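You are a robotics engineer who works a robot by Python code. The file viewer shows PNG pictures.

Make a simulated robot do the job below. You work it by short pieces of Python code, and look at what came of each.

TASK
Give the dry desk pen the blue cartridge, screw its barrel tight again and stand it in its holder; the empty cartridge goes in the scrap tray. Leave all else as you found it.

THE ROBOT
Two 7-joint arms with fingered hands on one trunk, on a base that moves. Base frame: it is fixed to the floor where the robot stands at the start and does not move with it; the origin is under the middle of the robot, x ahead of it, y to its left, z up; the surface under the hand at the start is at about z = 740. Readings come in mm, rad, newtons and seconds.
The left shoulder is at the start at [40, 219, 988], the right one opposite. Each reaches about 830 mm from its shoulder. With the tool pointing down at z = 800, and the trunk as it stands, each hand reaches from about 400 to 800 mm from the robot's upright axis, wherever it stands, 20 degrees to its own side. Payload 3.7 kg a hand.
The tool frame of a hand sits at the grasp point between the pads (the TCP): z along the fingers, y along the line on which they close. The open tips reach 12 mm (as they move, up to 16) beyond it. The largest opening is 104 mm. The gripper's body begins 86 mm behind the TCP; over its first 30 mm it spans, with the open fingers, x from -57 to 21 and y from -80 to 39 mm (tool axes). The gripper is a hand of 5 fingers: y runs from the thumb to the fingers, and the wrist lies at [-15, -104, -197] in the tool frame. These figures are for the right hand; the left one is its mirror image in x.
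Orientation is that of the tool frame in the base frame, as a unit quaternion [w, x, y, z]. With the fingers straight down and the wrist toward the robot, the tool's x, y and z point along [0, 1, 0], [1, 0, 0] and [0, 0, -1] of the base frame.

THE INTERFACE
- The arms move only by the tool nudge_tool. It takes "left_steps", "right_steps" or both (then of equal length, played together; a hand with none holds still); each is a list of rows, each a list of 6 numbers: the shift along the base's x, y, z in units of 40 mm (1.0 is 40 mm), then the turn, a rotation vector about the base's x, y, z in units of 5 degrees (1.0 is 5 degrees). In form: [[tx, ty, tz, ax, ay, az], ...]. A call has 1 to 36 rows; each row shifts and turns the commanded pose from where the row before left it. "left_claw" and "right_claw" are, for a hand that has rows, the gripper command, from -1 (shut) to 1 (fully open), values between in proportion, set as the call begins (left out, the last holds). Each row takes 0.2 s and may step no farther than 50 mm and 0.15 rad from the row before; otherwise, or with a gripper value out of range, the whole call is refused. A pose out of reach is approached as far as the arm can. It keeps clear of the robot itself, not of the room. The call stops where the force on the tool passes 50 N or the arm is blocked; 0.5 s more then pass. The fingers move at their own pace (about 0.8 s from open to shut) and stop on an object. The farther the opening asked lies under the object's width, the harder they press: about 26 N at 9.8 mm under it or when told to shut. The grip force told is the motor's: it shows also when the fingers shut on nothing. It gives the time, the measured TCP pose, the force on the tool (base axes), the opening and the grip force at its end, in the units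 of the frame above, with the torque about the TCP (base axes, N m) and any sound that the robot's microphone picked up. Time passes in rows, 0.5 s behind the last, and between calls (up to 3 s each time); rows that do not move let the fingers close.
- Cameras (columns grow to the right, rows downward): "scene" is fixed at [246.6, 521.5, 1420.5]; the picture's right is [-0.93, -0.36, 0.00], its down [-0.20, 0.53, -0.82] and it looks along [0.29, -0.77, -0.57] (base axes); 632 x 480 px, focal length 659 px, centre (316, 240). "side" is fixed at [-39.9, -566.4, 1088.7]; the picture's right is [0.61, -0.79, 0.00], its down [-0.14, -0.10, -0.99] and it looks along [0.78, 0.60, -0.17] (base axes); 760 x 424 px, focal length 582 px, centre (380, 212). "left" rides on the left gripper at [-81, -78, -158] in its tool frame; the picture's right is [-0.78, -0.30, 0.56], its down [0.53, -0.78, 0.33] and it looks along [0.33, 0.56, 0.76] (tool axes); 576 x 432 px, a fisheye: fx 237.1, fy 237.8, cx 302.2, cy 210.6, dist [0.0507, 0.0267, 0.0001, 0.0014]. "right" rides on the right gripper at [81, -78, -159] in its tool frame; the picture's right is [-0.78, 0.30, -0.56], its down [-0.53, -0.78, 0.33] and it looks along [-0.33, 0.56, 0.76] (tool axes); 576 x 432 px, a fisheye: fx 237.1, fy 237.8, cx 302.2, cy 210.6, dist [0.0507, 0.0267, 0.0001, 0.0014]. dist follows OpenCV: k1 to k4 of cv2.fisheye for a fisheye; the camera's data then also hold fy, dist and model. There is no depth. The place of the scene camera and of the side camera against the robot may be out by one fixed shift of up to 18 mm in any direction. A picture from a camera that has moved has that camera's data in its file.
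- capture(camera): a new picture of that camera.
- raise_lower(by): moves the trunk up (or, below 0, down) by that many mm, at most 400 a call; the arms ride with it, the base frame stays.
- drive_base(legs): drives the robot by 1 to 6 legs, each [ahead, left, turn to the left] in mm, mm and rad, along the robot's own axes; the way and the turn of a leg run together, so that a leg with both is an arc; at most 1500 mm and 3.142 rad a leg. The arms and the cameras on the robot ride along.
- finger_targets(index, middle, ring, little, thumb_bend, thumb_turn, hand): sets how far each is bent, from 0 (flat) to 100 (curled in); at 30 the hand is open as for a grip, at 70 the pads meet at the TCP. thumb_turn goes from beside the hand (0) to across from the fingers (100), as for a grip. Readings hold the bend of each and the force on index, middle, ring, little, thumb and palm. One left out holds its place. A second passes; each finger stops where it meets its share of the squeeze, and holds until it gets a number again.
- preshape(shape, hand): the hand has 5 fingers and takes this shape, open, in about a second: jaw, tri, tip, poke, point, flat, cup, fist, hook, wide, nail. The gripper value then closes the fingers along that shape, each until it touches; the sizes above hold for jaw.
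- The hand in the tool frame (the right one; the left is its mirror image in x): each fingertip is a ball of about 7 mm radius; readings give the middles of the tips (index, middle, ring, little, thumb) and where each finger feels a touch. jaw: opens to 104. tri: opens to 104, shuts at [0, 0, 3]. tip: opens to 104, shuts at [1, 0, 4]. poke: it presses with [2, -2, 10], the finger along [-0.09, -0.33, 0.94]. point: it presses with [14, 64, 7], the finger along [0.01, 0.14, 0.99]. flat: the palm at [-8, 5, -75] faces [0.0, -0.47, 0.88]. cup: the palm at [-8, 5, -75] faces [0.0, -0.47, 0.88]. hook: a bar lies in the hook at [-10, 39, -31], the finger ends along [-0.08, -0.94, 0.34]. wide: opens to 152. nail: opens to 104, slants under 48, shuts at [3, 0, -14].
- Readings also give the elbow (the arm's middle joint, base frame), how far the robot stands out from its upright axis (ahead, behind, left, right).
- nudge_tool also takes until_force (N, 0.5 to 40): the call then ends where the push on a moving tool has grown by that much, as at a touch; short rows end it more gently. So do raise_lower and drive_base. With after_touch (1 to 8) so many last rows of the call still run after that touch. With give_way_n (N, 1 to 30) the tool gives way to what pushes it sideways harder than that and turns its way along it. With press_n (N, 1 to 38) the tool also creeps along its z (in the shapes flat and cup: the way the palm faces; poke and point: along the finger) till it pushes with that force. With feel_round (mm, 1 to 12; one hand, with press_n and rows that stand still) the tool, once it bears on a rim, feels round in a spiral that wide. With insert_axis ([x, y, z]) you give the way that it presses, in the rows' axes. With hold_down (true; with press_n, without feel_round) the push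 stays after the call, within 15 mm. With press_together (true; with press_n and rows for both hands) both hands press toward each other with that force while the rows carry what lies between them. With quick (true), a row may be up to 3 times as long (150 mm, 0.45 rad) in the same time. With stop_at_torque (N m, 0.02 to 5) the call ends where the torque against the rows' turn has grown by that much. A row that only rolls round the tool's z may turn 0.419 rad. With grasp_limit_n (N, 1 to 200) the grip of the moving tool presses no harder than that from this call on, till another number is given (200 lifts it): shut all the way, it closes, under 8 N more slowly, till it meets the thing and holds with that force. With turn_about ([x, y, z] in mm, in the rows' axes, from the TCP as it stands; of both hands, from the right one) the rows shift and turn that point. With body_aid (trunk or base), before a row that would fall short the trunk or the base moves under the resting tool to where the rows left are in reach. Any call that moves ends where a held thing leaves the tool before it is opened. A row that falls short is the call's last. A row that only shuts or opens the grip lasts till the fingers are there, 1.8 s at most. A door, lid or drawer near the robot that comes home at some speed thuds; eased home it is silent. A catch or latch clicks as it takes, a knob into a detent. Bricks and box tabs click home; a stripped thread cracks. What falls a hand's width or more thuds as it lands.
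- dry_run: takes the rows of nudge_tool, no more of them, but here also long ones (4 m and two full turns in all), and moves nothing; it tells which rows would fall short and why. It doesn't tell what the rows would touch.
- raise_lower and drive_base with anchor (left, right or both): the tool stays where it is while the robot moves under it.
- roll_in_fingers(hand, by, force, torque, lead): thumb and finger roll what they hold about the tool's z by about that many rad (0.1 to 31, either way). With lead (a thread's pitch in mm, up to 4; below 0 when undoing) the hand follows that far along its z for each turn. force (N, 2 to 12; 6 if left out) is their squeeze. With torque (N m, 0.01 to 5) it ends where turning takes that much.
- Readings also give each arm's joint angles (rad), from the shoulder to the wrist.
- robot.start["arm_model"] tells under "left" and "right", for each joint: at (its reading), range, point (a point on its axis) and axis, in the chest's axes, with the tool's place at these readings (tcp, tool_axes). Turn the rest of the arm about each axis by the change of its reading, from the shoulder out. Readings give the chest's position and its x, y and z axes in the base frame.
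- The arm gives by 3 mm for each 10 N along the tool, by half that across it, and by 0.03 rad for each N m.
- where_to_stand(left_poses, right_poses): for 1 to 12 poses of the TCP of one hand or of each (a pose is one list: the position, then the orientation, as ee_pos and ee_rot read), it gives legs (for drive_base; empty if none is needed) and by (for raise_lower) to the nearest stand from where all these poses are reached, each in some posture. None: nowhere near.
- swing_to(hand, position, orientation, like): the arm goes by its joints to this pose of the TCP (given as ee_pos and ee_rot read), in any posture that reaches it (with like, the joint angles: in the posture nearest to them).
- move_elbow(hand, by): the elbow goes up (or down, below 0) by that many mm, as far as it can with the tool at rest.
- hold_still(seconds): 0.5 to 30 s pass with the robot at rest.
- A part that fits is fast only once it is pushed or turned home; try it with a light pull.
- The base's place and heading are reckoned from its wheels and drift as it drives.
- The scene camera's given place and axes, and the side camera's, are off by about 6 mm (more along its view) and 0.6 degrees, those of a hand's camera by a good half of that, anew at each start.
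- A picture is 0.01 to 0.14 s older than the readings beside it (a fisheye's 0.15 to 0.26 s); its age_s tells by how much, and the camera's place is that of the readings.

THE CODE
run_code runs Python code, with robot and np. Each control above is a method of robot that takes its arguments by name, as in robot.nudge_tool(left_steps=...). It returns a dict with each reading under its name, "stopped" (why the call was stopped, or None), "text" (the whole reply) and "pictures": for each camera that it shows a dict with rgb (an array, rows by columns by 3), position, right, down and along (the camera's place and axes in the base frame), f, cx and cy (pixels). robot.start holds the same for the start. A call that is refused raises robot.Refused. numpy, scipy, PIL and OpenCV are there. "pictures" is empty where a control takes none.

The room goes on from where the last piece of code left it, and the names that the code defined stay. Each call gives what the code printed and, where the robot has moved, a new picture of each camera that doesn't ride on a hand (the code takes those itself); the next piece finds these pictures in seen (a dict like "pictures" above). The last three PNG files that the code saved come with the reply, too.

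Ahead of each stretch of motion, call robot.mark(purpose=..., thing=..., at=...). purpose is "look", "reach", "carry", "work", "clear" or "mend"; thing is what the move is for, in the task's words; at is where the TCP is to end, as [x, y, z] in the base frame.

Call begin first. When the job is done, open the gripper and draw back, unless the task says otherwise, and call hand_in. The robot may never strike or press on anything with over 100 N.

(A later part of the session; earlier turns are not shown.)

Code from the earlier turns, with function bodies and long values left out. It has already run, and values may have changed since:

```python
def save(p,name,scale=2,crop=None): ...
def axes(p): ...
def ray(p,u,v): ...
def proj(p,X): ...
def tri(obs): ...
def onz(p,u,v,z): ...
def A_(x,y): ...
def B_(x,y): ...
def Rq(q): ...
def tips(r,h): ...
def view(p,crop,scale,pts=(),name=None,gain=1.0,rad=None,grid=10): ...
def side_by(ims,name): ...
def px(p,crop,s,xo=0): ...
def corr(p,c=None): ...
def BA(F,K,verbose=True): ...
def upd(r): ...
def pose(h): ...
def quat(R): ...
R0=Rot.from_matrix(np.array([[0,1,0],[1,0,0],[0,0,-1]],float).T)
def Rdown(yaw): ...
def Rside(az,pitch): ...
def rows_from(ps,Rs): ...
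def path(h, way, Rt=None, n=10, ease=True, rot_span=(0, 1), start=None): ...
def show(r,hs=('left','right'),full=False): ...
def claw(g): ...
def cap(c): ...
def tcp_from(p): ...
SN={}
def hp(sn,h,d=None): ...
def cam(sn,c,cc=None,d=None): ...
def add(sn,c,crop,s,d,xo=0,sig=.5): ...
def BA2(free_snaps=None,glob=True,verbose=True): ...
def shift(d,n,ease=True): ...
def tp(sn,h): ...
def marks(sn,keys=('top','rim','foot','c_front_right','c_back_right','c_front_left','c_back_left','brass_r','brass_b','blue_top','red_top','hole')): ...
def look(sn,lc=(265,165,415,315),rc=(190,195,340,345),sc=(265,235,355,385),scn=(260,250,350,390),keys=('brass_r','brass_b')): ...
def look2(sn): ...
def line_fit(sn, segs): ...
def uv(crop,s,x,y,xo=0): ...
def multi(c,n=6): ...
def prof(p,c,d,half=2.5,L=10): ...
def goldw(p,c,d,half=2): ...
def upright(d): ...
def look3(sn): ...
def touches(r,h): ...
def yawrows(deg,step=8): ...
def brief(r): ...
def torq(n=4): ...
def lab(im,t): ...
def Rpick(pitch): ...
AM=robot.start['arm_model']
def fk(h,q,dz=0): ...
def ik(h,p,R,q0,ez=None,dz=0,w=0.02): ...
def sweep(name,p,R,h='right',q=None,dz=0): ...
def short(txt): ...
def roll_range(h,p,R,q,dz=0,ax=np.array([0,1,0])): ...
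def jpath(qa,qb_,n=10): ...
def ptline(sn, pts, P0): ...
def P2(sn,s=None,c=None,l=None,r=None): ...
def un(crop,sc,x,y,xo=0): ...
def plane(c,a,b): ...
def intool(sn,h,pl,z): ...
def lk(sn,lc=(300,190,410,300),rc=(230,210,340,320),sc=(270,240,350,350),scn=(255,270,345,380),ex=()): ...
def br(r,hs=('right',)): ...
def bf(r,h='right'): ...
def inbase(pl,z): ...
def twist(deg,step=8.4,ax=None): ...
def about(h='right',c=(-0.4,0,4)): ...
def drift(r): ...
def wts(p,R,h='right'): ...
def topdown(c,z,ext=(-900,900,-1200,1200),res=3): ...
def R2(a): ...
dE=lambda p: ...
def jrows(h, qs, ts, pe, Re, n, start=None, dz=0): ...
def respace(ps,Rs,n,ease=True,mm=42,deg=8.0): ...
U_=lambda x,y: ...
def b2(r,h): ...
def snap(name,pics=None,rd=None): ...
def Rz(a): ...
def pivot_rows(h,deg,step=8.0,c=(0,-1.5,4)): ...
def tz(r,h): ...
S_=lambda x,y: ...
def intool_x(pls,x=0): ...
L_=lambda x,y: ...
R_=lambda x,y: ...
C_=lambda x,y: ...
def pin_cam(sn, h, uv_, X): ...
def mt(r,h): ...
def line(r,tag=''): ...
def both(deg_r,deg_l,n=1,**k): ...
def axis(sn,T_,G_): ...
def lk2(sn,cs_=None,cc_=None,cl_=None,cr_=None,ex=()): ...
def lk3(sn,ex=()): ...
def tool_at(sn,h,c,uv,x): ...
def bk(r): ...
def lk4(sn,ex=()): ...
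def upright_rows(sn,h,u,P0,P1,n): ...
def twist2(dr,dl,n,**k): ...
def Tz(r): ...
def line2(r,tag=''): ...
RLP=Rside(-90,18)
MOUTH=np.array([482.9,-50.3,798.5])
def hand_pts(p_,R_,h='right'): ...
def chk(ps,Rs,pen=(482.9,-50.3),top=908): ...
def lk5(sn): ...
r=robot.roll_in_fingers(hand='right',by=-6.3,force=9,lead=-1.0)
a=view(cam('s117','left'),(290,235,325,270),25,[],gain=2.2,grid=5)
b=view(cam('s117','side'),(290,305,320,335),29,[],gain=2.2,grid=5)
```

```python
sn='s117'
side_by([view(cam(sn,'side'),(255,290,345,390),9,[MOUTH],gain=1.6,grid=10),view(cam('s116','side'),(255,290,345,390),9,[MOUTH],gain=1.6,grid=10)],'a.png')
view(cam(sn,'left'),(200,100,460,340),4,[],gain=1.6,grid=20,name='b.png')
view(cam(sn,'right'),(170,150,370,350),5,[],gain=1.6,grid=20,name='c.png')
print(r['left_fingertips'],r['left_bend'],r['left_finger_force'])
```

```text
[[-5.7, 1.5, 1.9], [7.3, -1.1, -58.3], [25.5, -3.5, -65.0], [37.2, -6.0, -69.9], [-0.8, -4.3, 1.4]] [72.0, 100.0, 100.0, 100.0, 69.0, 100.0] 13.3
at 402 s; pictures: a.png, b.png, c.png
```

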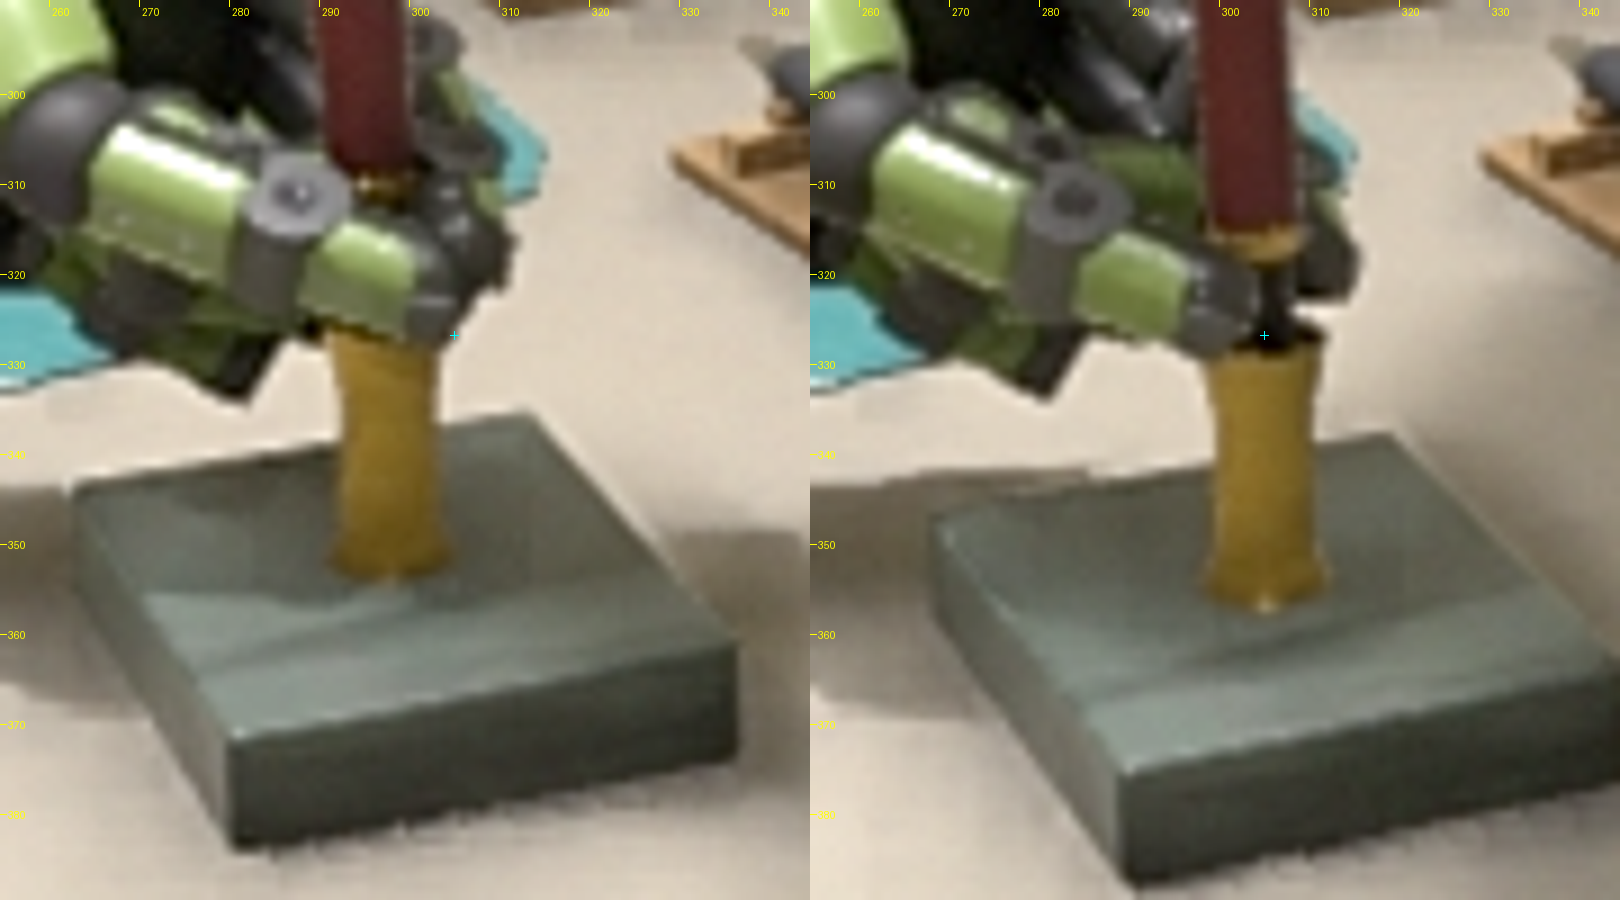

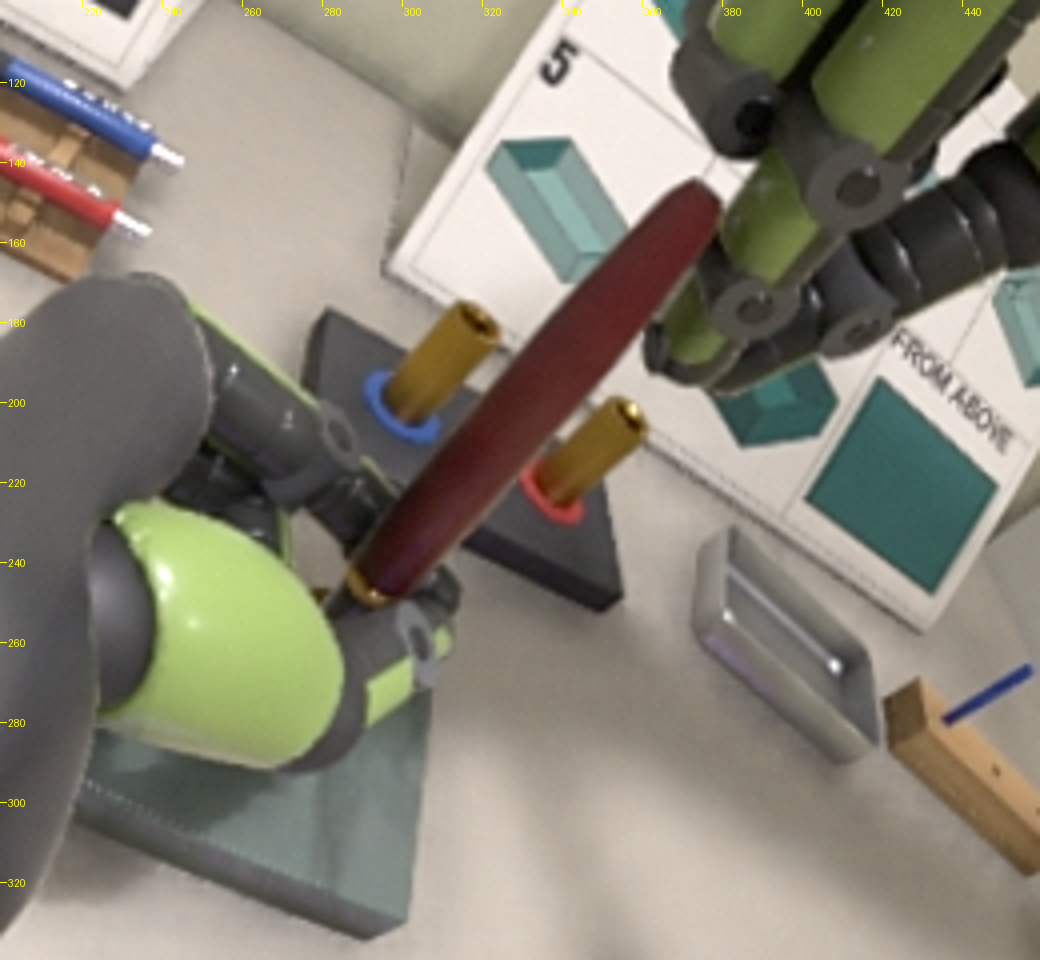

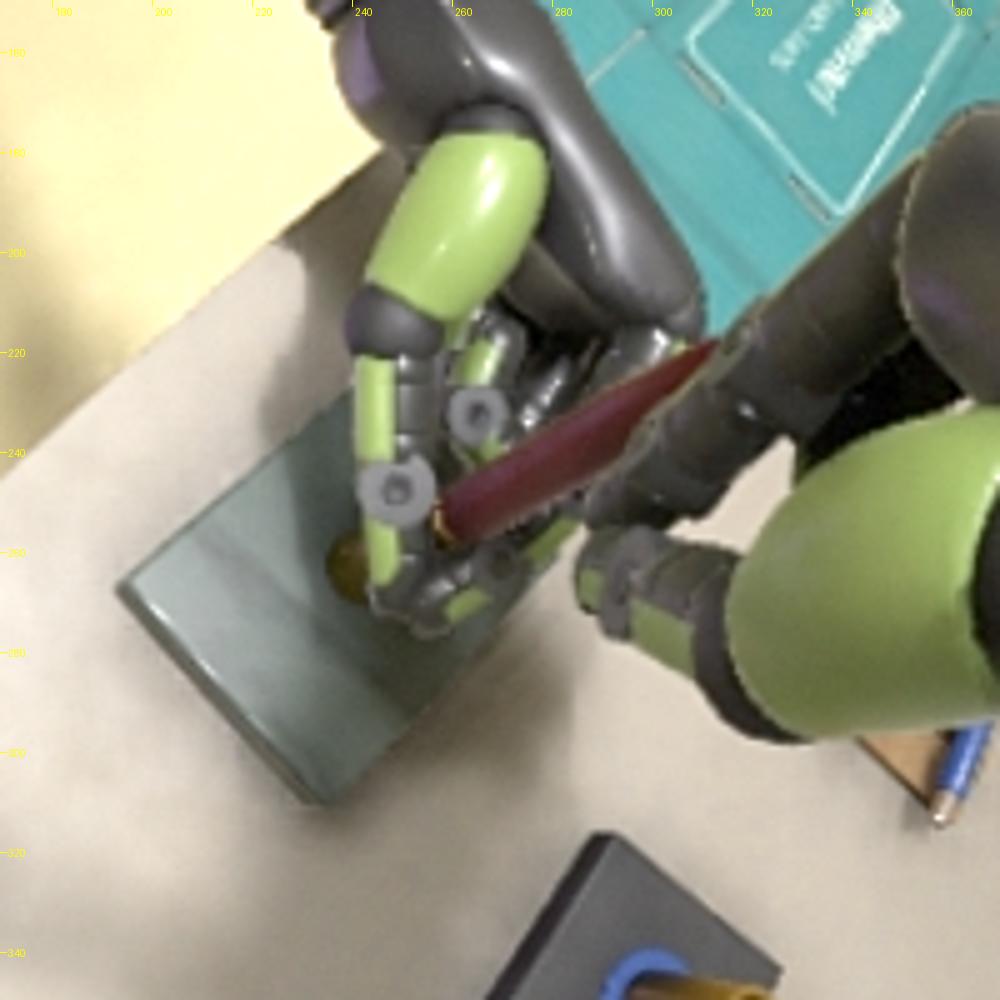

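```python
sn='s117'
T_,e=P2(sn,s=(289,238.5),c=(290,302),l=(376.3,146.3));print(T_,e)
G_,e=P2(sn,s=(295.5,310.3),c=(295,359.5),l=(292.8,244.5),r=(258.5,254));print(G_,e)
u=axis(sn,T_,G_)
for uv in[(279.8,371.3),(336,360.7),(262.2,342.8),(312.3,335.2)]: print(onz(cam(sn,'side'),*uv,759.5).round(1))
for uv in[(288.7,374.7),(267.6,346.3),(318.3,337.2)]: print('old',onz(cam('s116','side'),*uv,759.5).round(1))
print('tube foot',onz(cam(sn,'side'),297.2,351,759.5).round(1),'old',onz(cam('s116','side'),304.7,353.5,759.5).round(1))
for uv in[(194,267),(233,309)]: print('r',onz(cam(sn,'right'),*uv,759.5).round(1))
print(list(SN.keys())[:6])
```

```text
[484.6 -23.6 913.2] [0.5, 1.0, 0.8]
[483.5 -33.3 815.5] [1.8, 1.1, 0.4, 1.9]
top [484.6 -23.6 913.2] ring [483.5 -33.3 815.5] u [0.011 0.099 0.995] lean 5.7 len 98.2
sec end [483.2 -36.  788.6] nib [483.  -37.7 770.7]
right [486.6 -53.2 893.6] axis in tool at x=-25,-9,0,9: [[-25.0, 1099.2, -9892.5], [-9.0, 545.0, -4778.6], [0.0, 233.2, -1902.1], [9.0, -78.5, 974.5]]
left [482.3 -48.5 806.6] axis in tool at x=-25,-9,0,9: [[-25.0, 1.4, -26.6], [-9.0, 1.2, -19.5], [0.0, 1.1, -15.6], [9.0, 1.0, -11.6]]
[427.5 -60.1 759.5]
[493.3 -94.7 759.5]
[475.6  26.7 759.5]
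[538.4  -9.2 759.5]
old [427.5 -75.8 759.5]
old [471.8  11.4 759.5]
old [538.1 -21.4 759.5]
tube foot [485.  -32.5 759.5] old [485.2 -46.3 759.5]
r [428.6 -63.3 759.5]
r [490.2 -95.5 759.5]
['s0', 's1', 's2', 's3', 's4', 's5']
at 402 s; pictures: none, as the robot has not moved
```

```python
t,R=hp(sn,'left')
for uv in[(280.5,334),(272,330),(284,327)]:
    o,d=ray(cam(sn,'side'),*uv)
    print(uv,[ (R.inv().apply(o+d*(x-o[0])/d[0]-t).round(0).tolist(),(o+d*(x-o[0])/d[0]).round(0).tolist()) for x in(480,495,510)])
print(np.array(AM['right']['range']).round(2).tolist())
# original holder
for uv in[(0,0)]: pass
side_by([view(cam('s0','side'),(255,290,375,400),8,[],gain=1.6,grid=10),view(cam('s0','scene'),(260,300,370,410),8,[],gain=1.6,grid=10)],'a.png')
p,R=pose('right');print(p,np.degrees((R*R0.inv()).as_rotvec()))
```

```text
(280.5, 334) [([39.0, -2.0, -32.0], [480.0, -6.0, 779.0]), ([53.0, 13.0, -44.0], [495.0, 10.0, 770.0]), ([66.0, 28.0, -57.0], [510.0, 26.0, 762.0])]
(272, 330) [([43.0, -2.0, -48.0], [480.0, 11.0, 781.0]), ([56.0, 13.0, -61.0], [495.0, 27.0, 772.0]), ([70.0, 28.0, -75.0], [510.0, 44.0, 764.0])]
(284, 327) [([26.0, -2.0, -28.0], [480.0, -14.0, 791.0]), ([39.0, 13.0, -41.0], [495.0, 3.0, 782.0]), ([52.0, 28.0, -54.0], [510.0, 19.0, 774.0])]
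[[-1.15, 2.97], [-0.4, 2.57], [-2.57, 2.57], [0.03, 2.51], [-2.86, 2.86], [-2.01, 2.01], [-3.0, 3.0]]
[484.9 -51.3 893.9] [ 0.08839083 -0.61873581 82.20347225]
at 402 s; pictures: a.png
```

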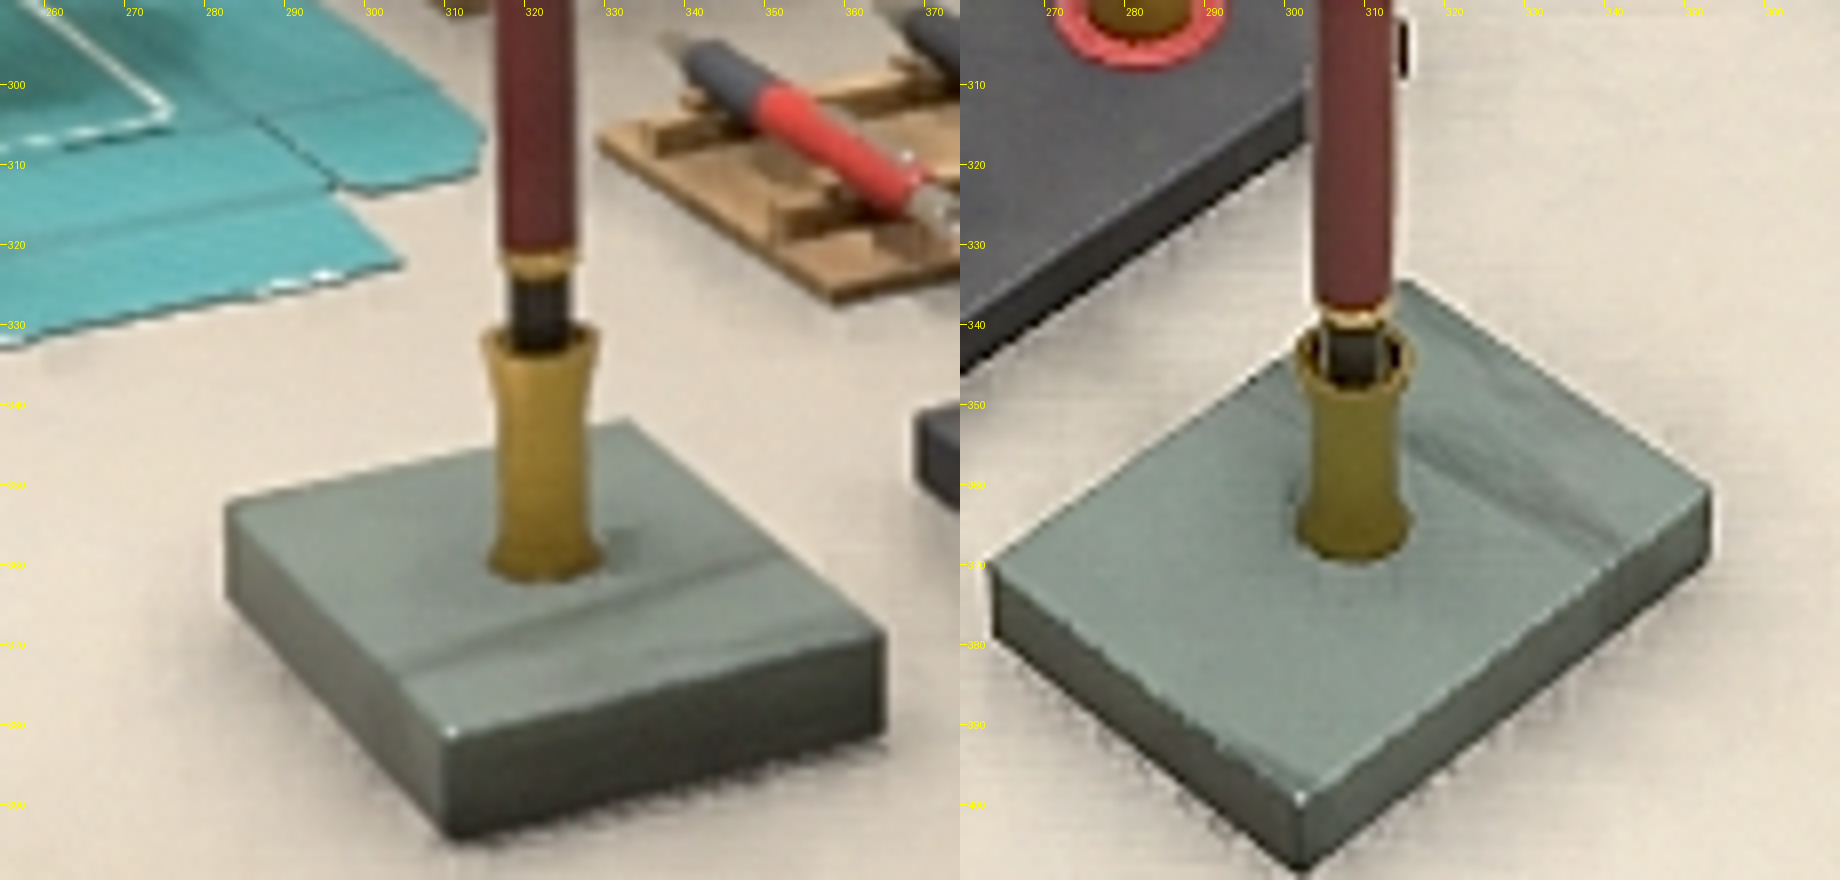

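```python
C0=[onz(cam('s0','side'),*uv,759.5) for uv in[(310.5,380.7),(364.8,368),(282.3,351.7),(332.5,341.5)]]
print(np.round(C0,1),np.mean(C0,0).round(1),np.degrees(np.arctan2(*(C0[1]-C0[0])[[1,0]])))
C1=[onz(cam(sn,'side'),*uv,759.5) for uv in[(279.8,371.3),(336,360.7),(262.2,342.8),(312.3,335.2)]]
print(np.mean(C1,0).round(1),np.degrees(np.arctan2(*(C1[1]-C1[0])[[1,0]])))
for y in(-40,-70,-100,-130):
    rows=path('right',[(484,-56,925),(482.3,-78,945)],None,4)+yawrows(y-82.2,8)
    d=robot.dry_run(right_steps=rows);print(y,d['text'][:400])
```

```text
[[ 432.1 -108.4  759.5]
 [ 498.9 -138.1  759.5]
 [ 471.3  -18.2  759.5]
 [ 538.6  -48.1  759.5]] [485.2 -78.2 759.5] -23.970446721681615
[483.7 -34.3 759.5] -27.737003534220825
-40 every row is in reach
right fingertips at the last pose, as now bent (base frame): [[485.0, -79.0, 941.0], [474.0, -82.0, 1004.0], [461.0, -93.0, 1010.0], [453.0, -102.0, 1016.0], [477.0, -74.0, 942.0]]
-70 every row is in reach
right fingertips at the last pose, as now bent (base frame): [[484.0, -81.0, 941.0], [473.0, -78.0, 1004.0], [456.0, -81.0, 1010.0], [445.0, -85.0, 1016.0], [479.0, -73.0, 942.0]]
-100 every row is in reach
right fingertips at the last pose, as now bent (base frame): [[482.0, -82.0, 941.0], [474.0, -74.0, 1004.0], [458.0, -68.0, 1010.0], [446.0, -66.0, 1016.0], [482.0, -73.0, 942.0]]
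-130 every row is in reach
right fingertips at the last pose, as now bent (base frame): [[480.0, -82.0, 941.0], [477.0, -71.0, 1004.0], [466.0, -57.0, 1010.0], [457.0, -50.0, 1016.0], [484.0, -74.0, 942.0]]
at 402 s; pictures: scene, side
```

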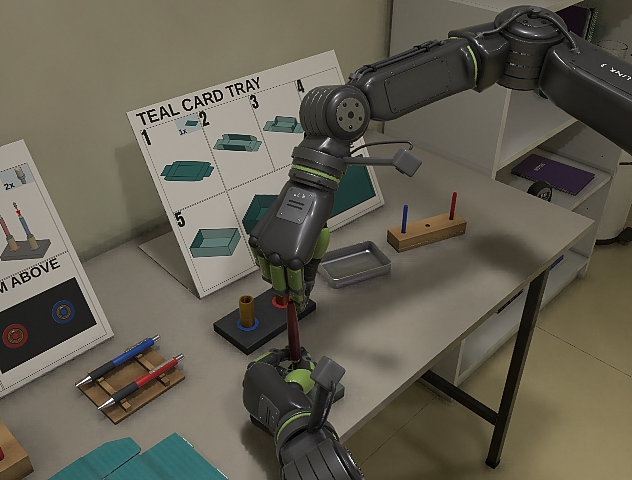

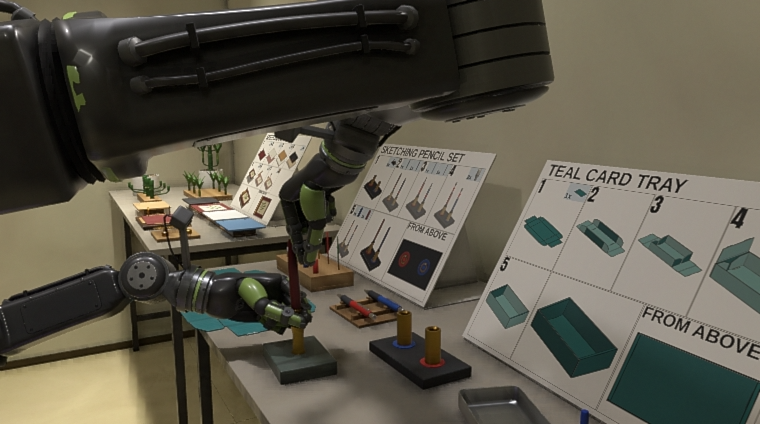

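```python
robot.mark(purpose='mend',thing='pen holder',at=[482.3,-78,945])
p,R=pose('right')
rows=path('right',[(485,-57,925),(482.3,-78,945)],Rdown(58),5,rot_span=(0.15,1))+yawrows(-118,20)
r=robot.nudge_tool(right_steps=rows);upd(r);b2(r,'right');b2(r,'left');print(r['right_joint angles'],r['right_elbow'])
robot.mark(purpose='mend',thing='pen holder',at=[481.6,-17,792.7])
r=robot.nudge_tool(left_steps=shift((0,-1.5,0),1),left_claw=claw(28));upd(r);b2(r,'left')
snap('s118');sn='s118'
side_by([view(cam(sn,'side'),(255,225,345,375),6.5,[],gain=1.6,grid=10),view(cam(sn,'left'),(240,130,420,300),5.7,[],gain=1.6,grid=20)],'a.png')
```

```text
t 404.3  r [480.2, -77.2, 945.5] F [0.7, -1.1, 0.0] T [0.0, 0.01, -0.01] ff [0.0, 0.1] tips [[2.5, 2.3, 3.7], [-0.4, -7.8, 3.9]] tch [] []
t 404.3  l [481.6, -45.1, 807.1] F [0.6, -2.8, 0.3] T [0.06, -0.01, -0.04] ff [2.7, 0.1] tips [[-2.4, -0.1, 1.6], [0.4, -4.9, 1.1]] tch [[-4.7, 5.9, -14.8]] []
[2.159, 0.166, -2.049, 1.655, 1.676, -1.66, 2.344] [304.7, -254.2, 1232.6]
t 405.7  l [481.5, -47.4, 807.8] F [0.0, 0.3, 0.3] T [0.0, -0.02, 0.0] ff [0.0, 0.0] tips [[0.0, 21.5, 3.7], [0.0, -22.1, 2.7]] tch [] []
at 406 s; pictures: scene, side, a.png
```

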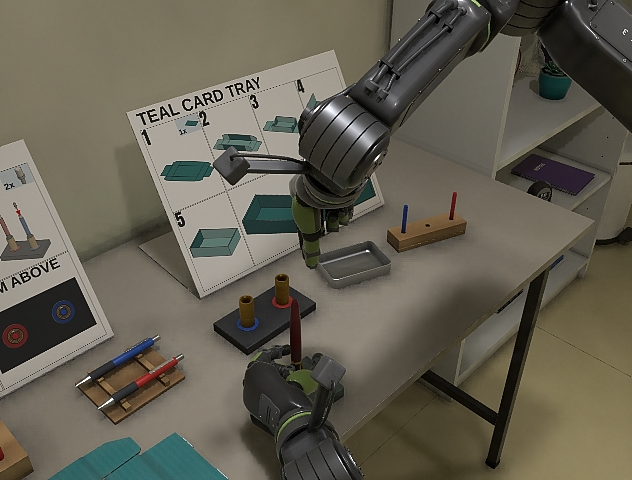

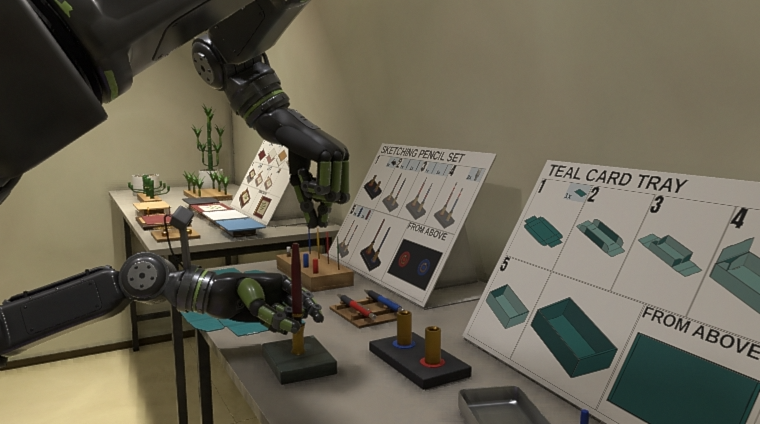

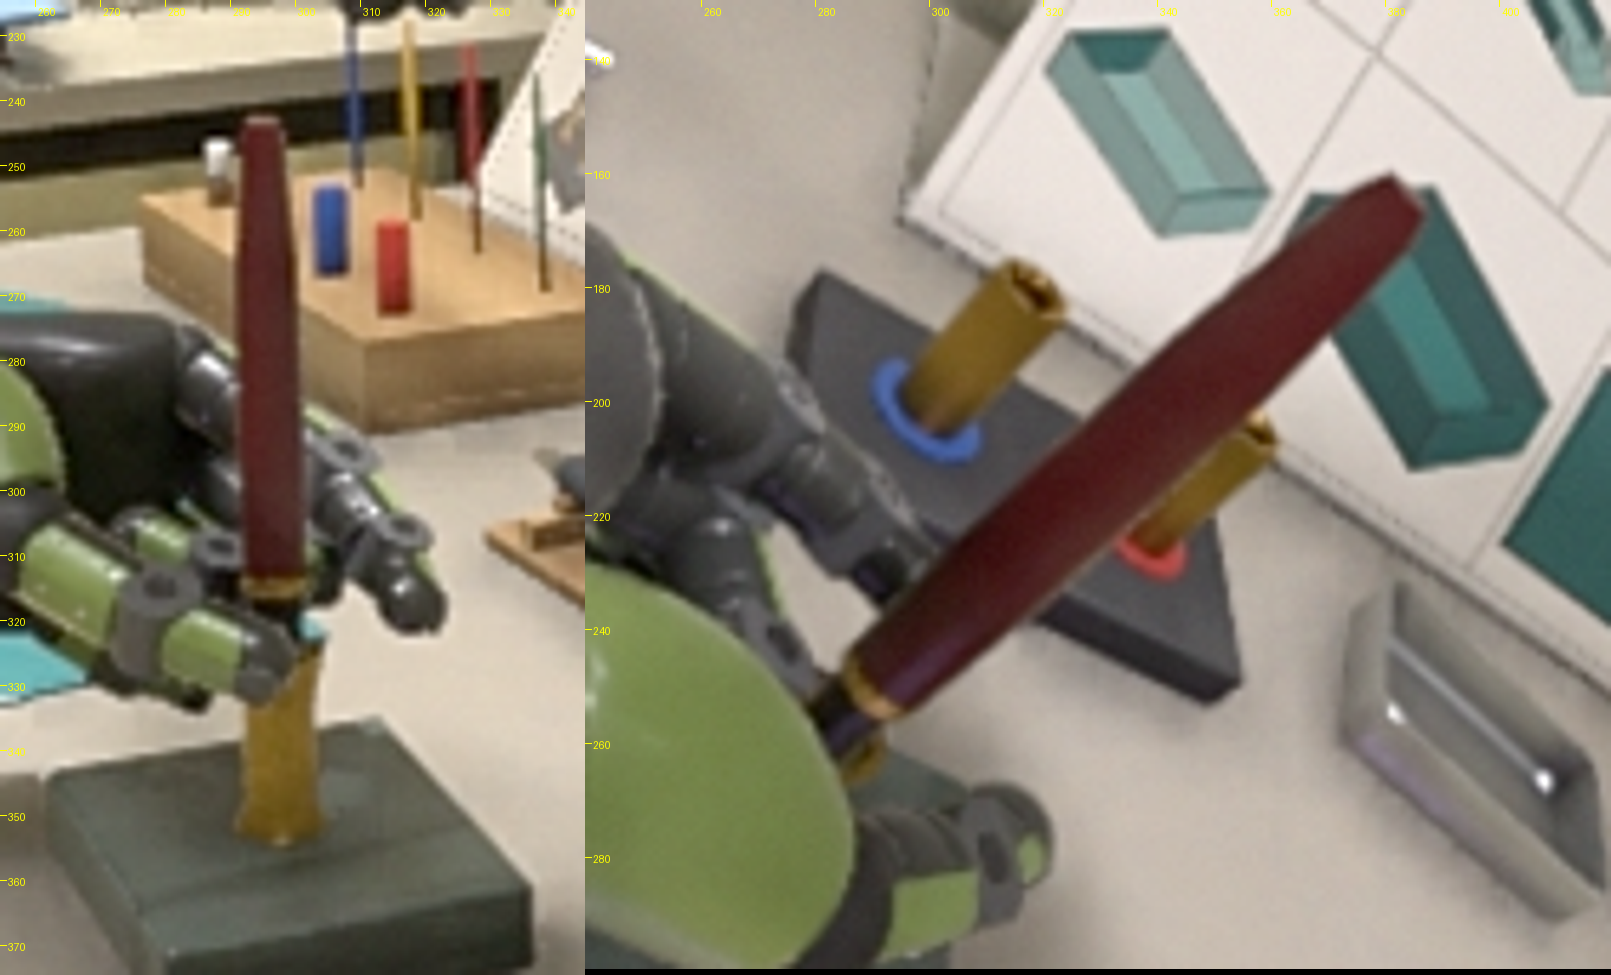

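```python
robot.mark(purpose='mend',thing='pen holder',at=[482.9,-67.4,792.7])
RL30=Rside(-90,30)
rows=path('left',[(481.6,-22,807),(481.6,-15,792.7)],RL30,7,rot_span=(0.3,0.95))
r=robot.nudge_tool(left_steps=rows);upd(r);b2(r,'left')
snap('s119');sn='s119'
side_by([view(cam(sn,'side'),(235,280,345,390),8,list(tp(sn,'left')[[0,4]]),gain=1.6,grid=10),view(cam(sn,'left'),(240,200,360,320),7.3,list(tp(sn,'left')[[0,4]])+[(482.5,-36.4,798.5)],gain=1.6,grid=20)],'a.png')
```

```text
t 407.5  l [482.7, -15.4, 793.0] F [-0.6, -0.3, 0.0] T [0.04, -0.01, -0.02] ff [0.0, 0.1] tips [[0.0, 21.5, 3.7], [0.0, -22.1, 2.7]] tch [] []
at 408 s; pictures: scene, side, a.png
```

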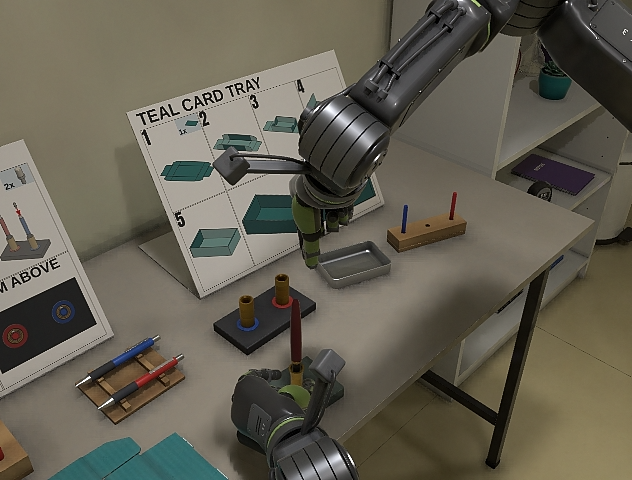

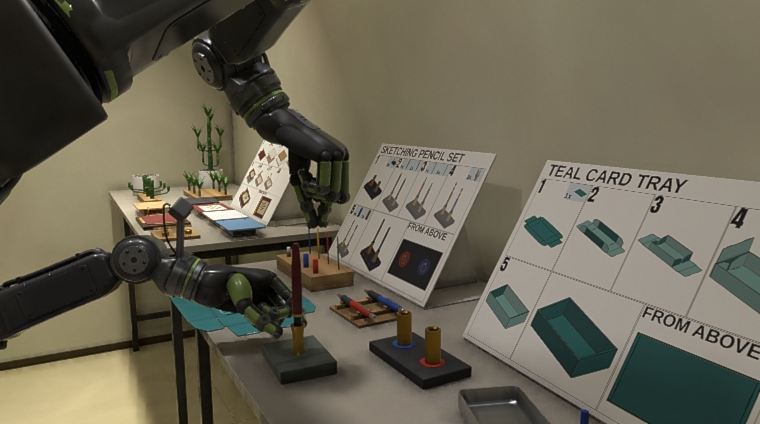

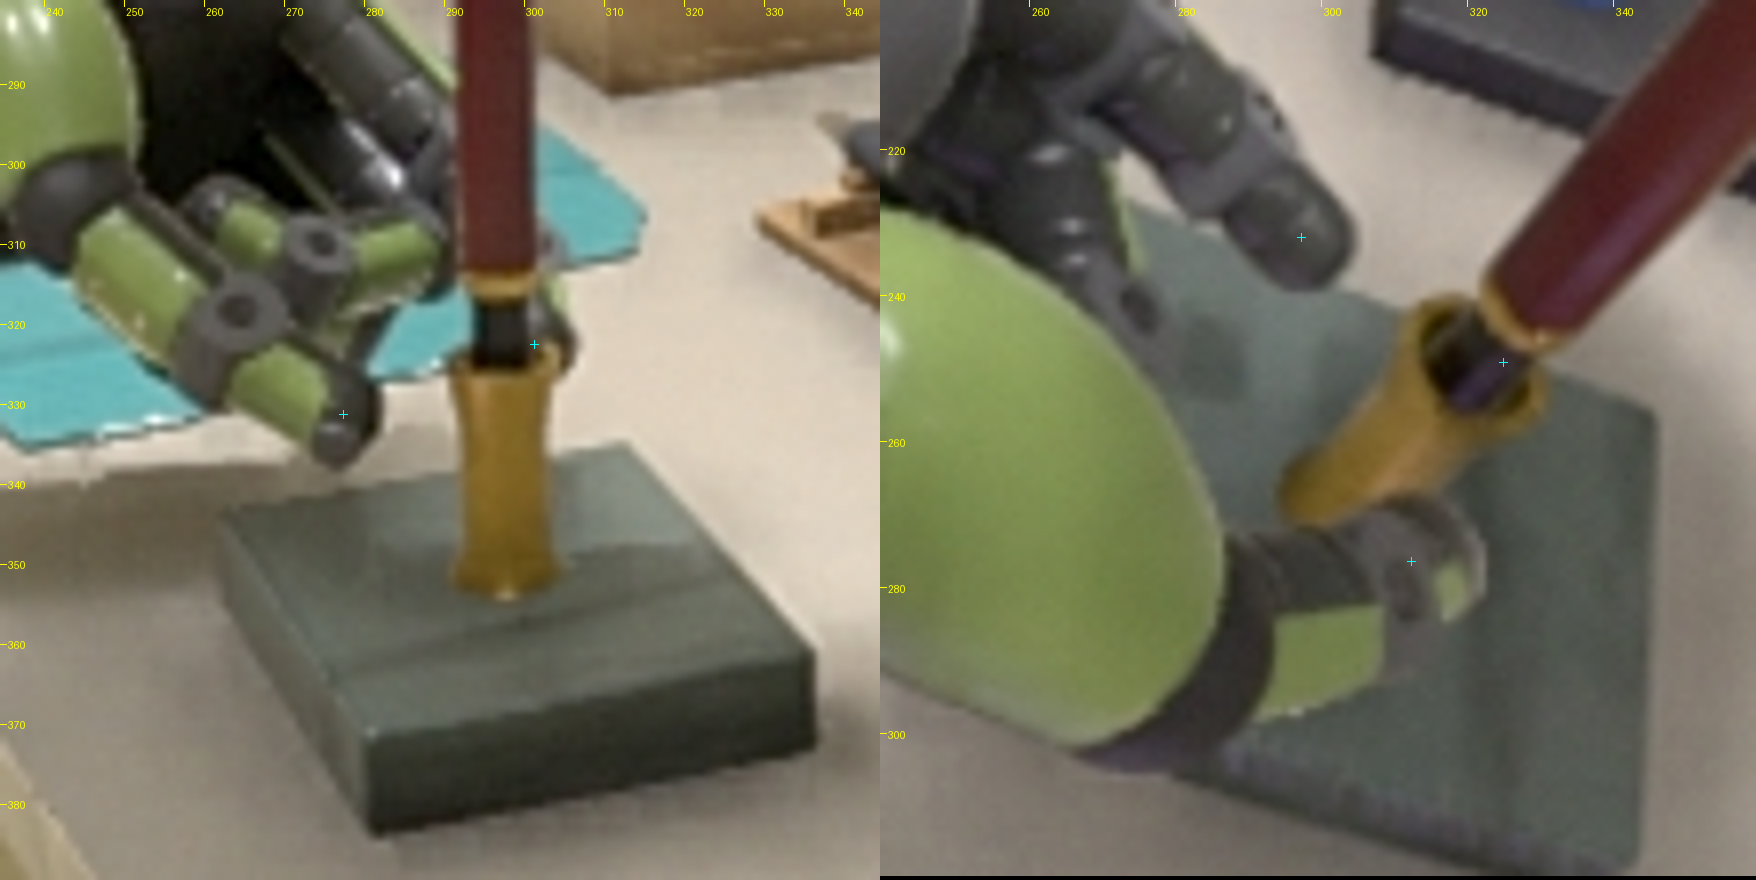

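```python
r=robot.nudge_tool(left_steps=shift((0.5,-52,0),11),left_claw=claw(8),until_force=10,grasp_limit_n=12);upd(r);b2(r,'left')
snap('s120');sn='s120'
side_by([view(cam(sn,'side'),(265,290,375,400),8,list(tp(sn,'left')[[0,4]]),gain=1.6,grid=10),view(cam(sn,'left'),(240,200,360,320),7.3,list(tp(sn,'left')[[0,4]])+[(484,-80,798.5)],gain=1.6,grid=20)],'a.png')
```

```text
t 412.4  l [482.2, -65.7, 793.1] F [0.6, 3.6, -0.4] T [-0.02, -0.02, 0.0] ff [0.5, 2.3] tips [[-0.9, 7.8, 4.0], [0.9, -9.4, 1.7]] tch [[-3.6, 3.7, 7.0], [-3.4, -6.8, 6.7]] []
at 412 s; pictures: scene, side, a.png
```

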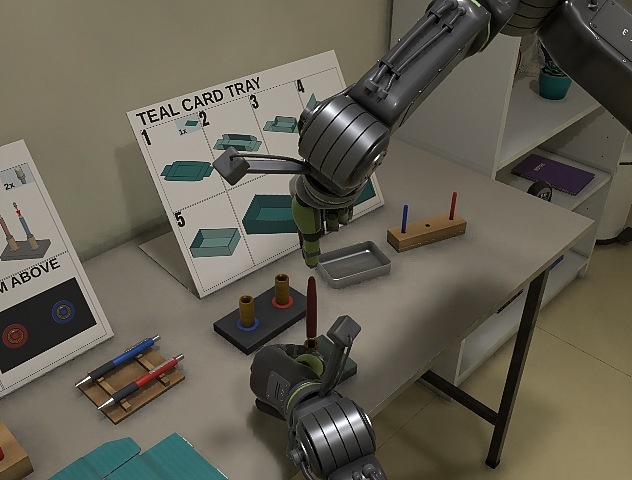

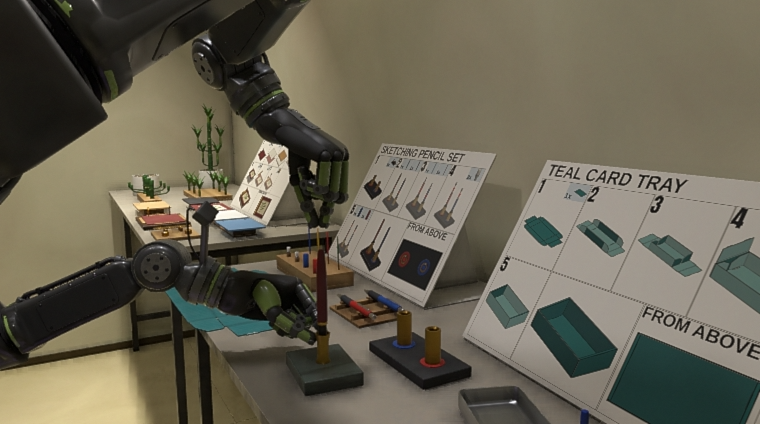

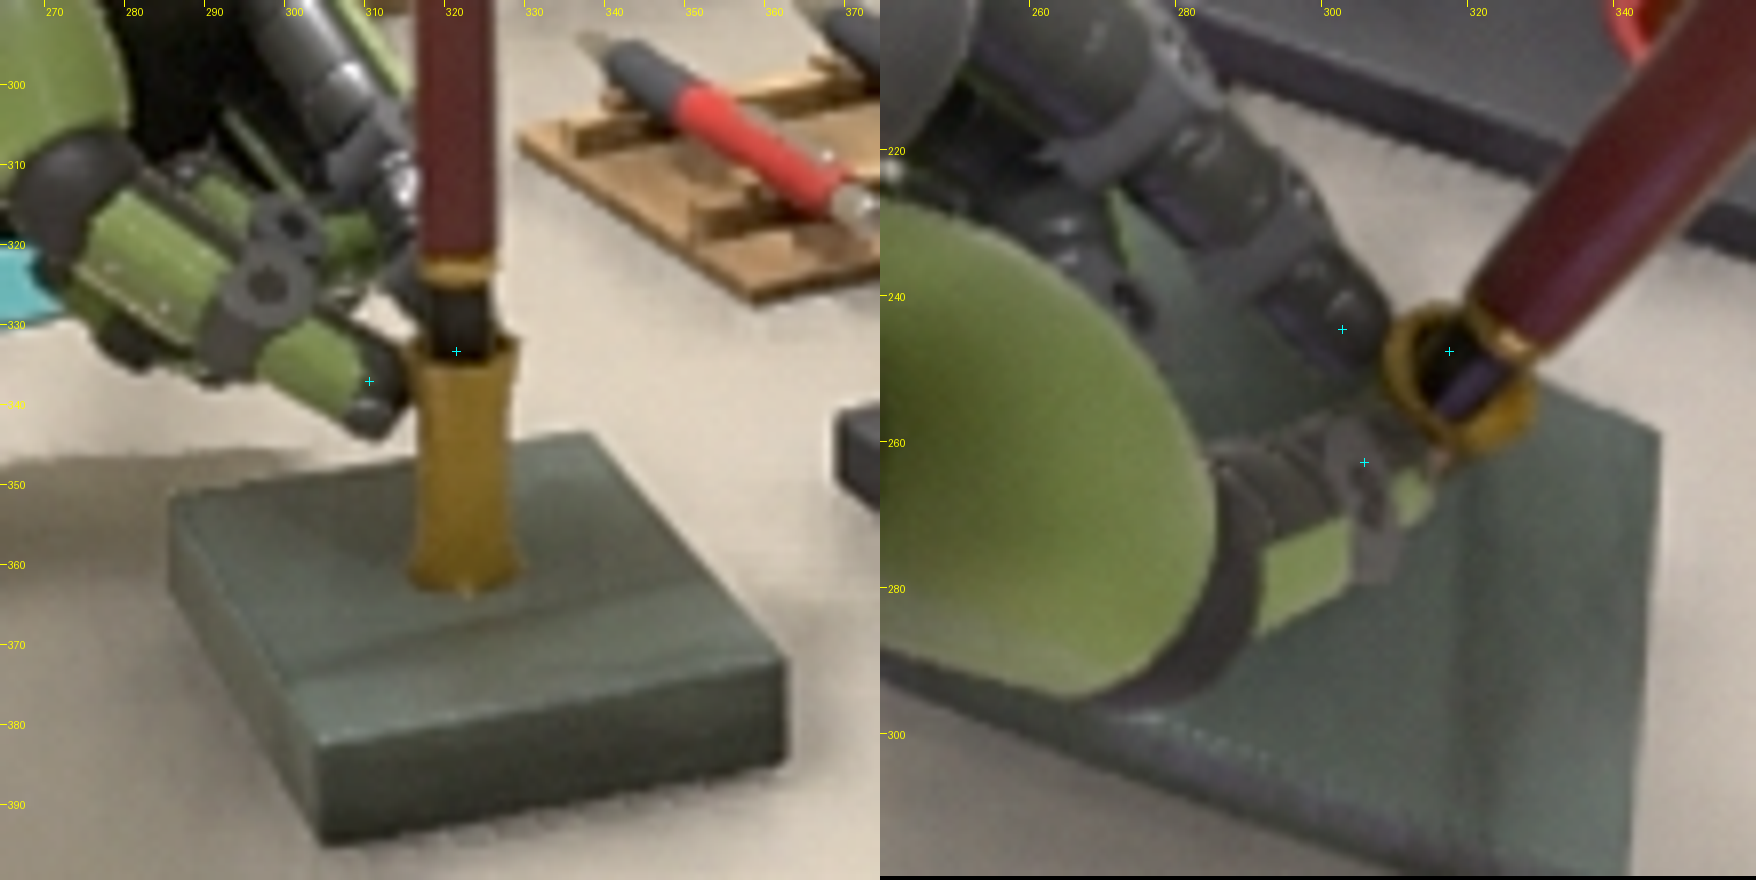

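```python
C2=[onz(cam(sn,'side'),*uv,759.5) for uv in[(304.3,381.7),(362.3,371.3),(285,350.5),(337.3,343)]]
print(np.mean(C2,0).round(1),(np.mean(C2,0)-np.mean(C0,0)).round(1),np.degrees(np.arctan2(*(C2[1]-C2[0])[[1,0]])))
M_,e=P2(sn,s=(321.6,332.3),l=(318.7,251));print('mouth',M_,e)
side_by([view(cam(sn,'side'),(300,240,345,345),9,[],gain=1.6,grid=10),view(cam(sn,'scene'),(290,265,335,355),10.5,[],gain=1.6,grid=10),view(cam(sn,'right'),(220,200,340,320),7.8,[],gain=1.6,grid=20)],'a.png')
```

```text
[482.5 -80.3 759.5] [-2.8 -2.1  0. ] -30.10033345069279
mouth [481.5 -80.7 798. ] [0.6, 0.6]
at 412 s; pictures: a.png
```

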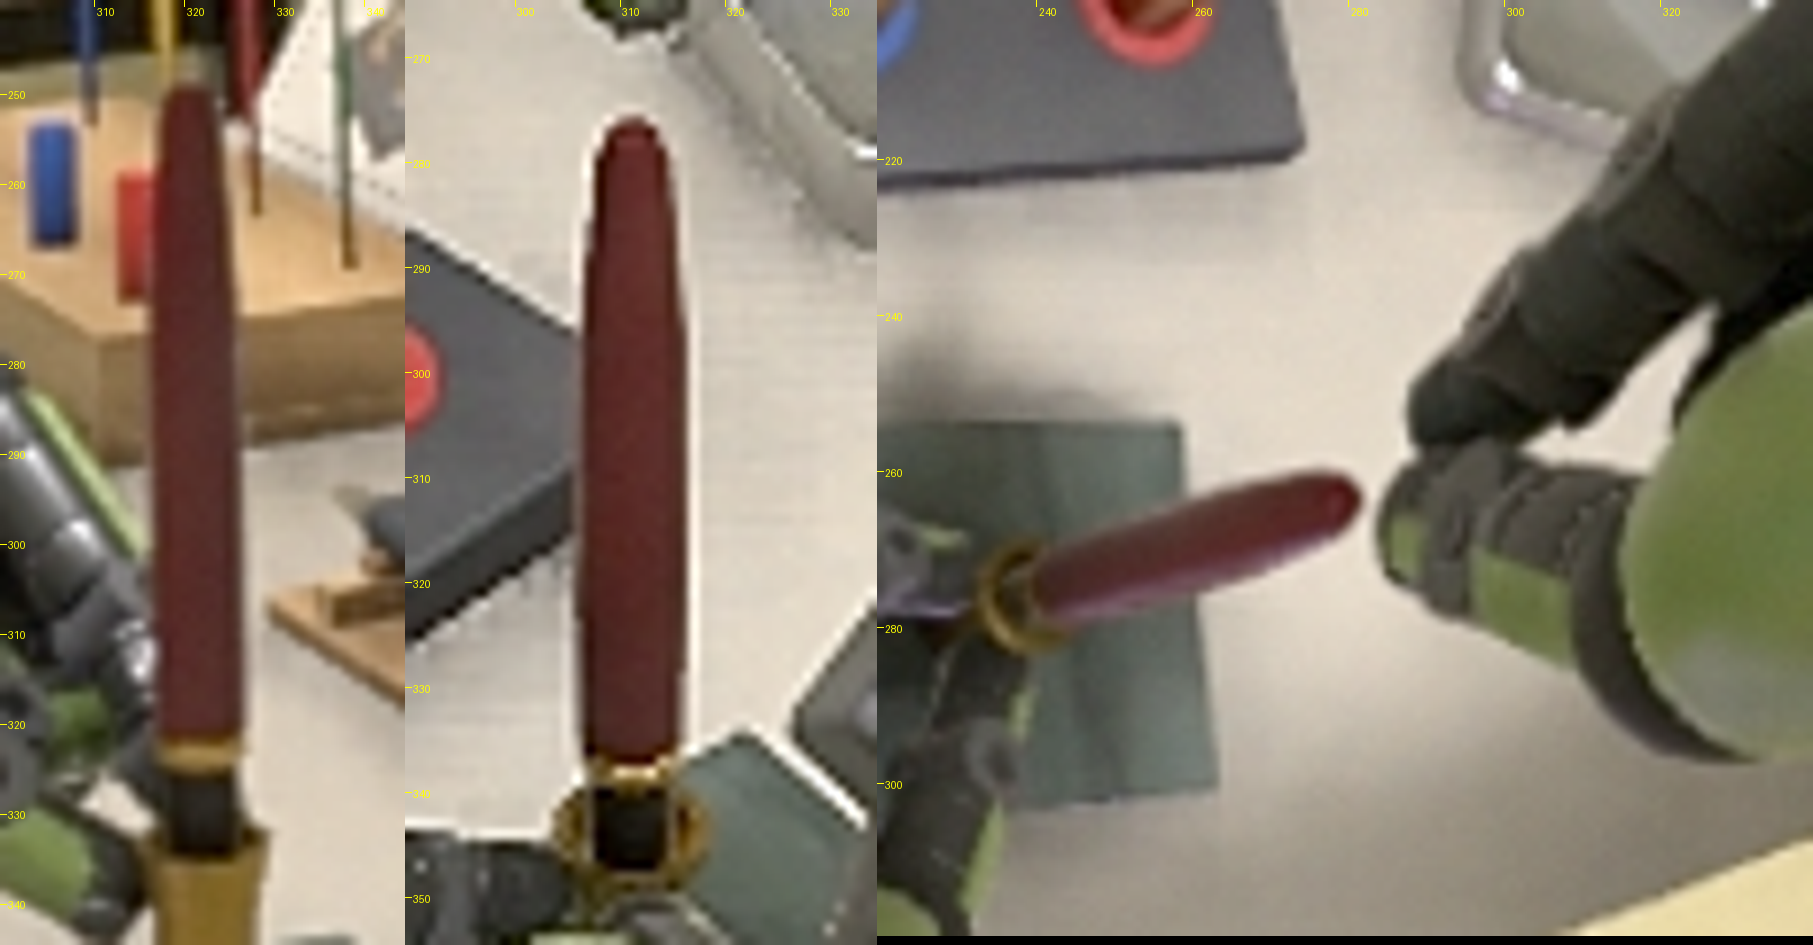

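```python
M_,e=P2(sn,s=(321.6,332.3),c=(310.5,343.3),l=(318.7,251),r=(239,275.5));print('mouth',M_,e)
T_,e=P2(sn,s=(320,249),c=(310.7,277),r=(278.5,263));print('top',T_,e)
MOUTH=np.array([481.3,-81.8,798.5])
robot.mark(purpose='reach',thing='pen section and barrel',at=[479.2,-79.3,877.3])
r=robot.preshape(shape='tri',hand='right');upd(r)
L=path('left',[(481.8,-65,805),(481.3,-77.5,805.9)],RLP,8,rot_span=(0,0.7))
Rr=path('right',[(479.2,-79.3,930),(479.2,-79.3,877.3)],Rdown(-60),8)
r=robot.nudge_tool(left_steps=L,right_steps=Rr,left_claw=claw(22),right_claw=claw(32));upd(r);br(r,('left','right'))
def lk6(sn):
    snap(sn);m=list(tp(sn,'left')[[0,4]])+list(tp(sn,'right')[[0,1,4]])+[MOUTH,MOUTH+[0,0,109]]
    side_by([view(cam(sn,'left'),(275,160,425,290),7,m,gain=1.8,grid=20),view(cam(sn,'scene'),(280,250,345,365),7.9,m,gain=1.8,grid=10)],'b.png')
    side_by([view(cam(sn,'side'),(287,220,357,350),7.5,m,gain=1.8,grid=10),view(cam(sn,'right'),(220,200,350,330),7.5,m,gain=1.8,grid=20)],'c.png')
lk6('s121')
```

```text
mouth [482.2 -81.7 798.1] [0.9, 0.6, 1.5, 1.6]
top [482.1 -82.1 908.4] [1.2, 0.2, 1.1]
t 415.5 
   l [480.0, -80.4, 804.3] F [0.3, -0.4, -0.2] T [-0.04, 0.0, -0.04] ff [0.1, 0.1, 0.0] tips [[0.3, 17.4, 4.7], [8.3, -2.8, -47.0], [0.1, -18.7, 2.9]] tch []
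   r [478.0, -81.0, 876.7] F [0.3, 0.4, -0.1] T [0.0, -0.03, 0.01] ff [0.0, 0.1, 0.1] tips [[9.4, 23.2, 3.0], [-8.7, 23.5, 3.7], [-0.3, -24.2, 3.0]] tch []
at 416 s; pictures: scene, side, b.png, c.png
```

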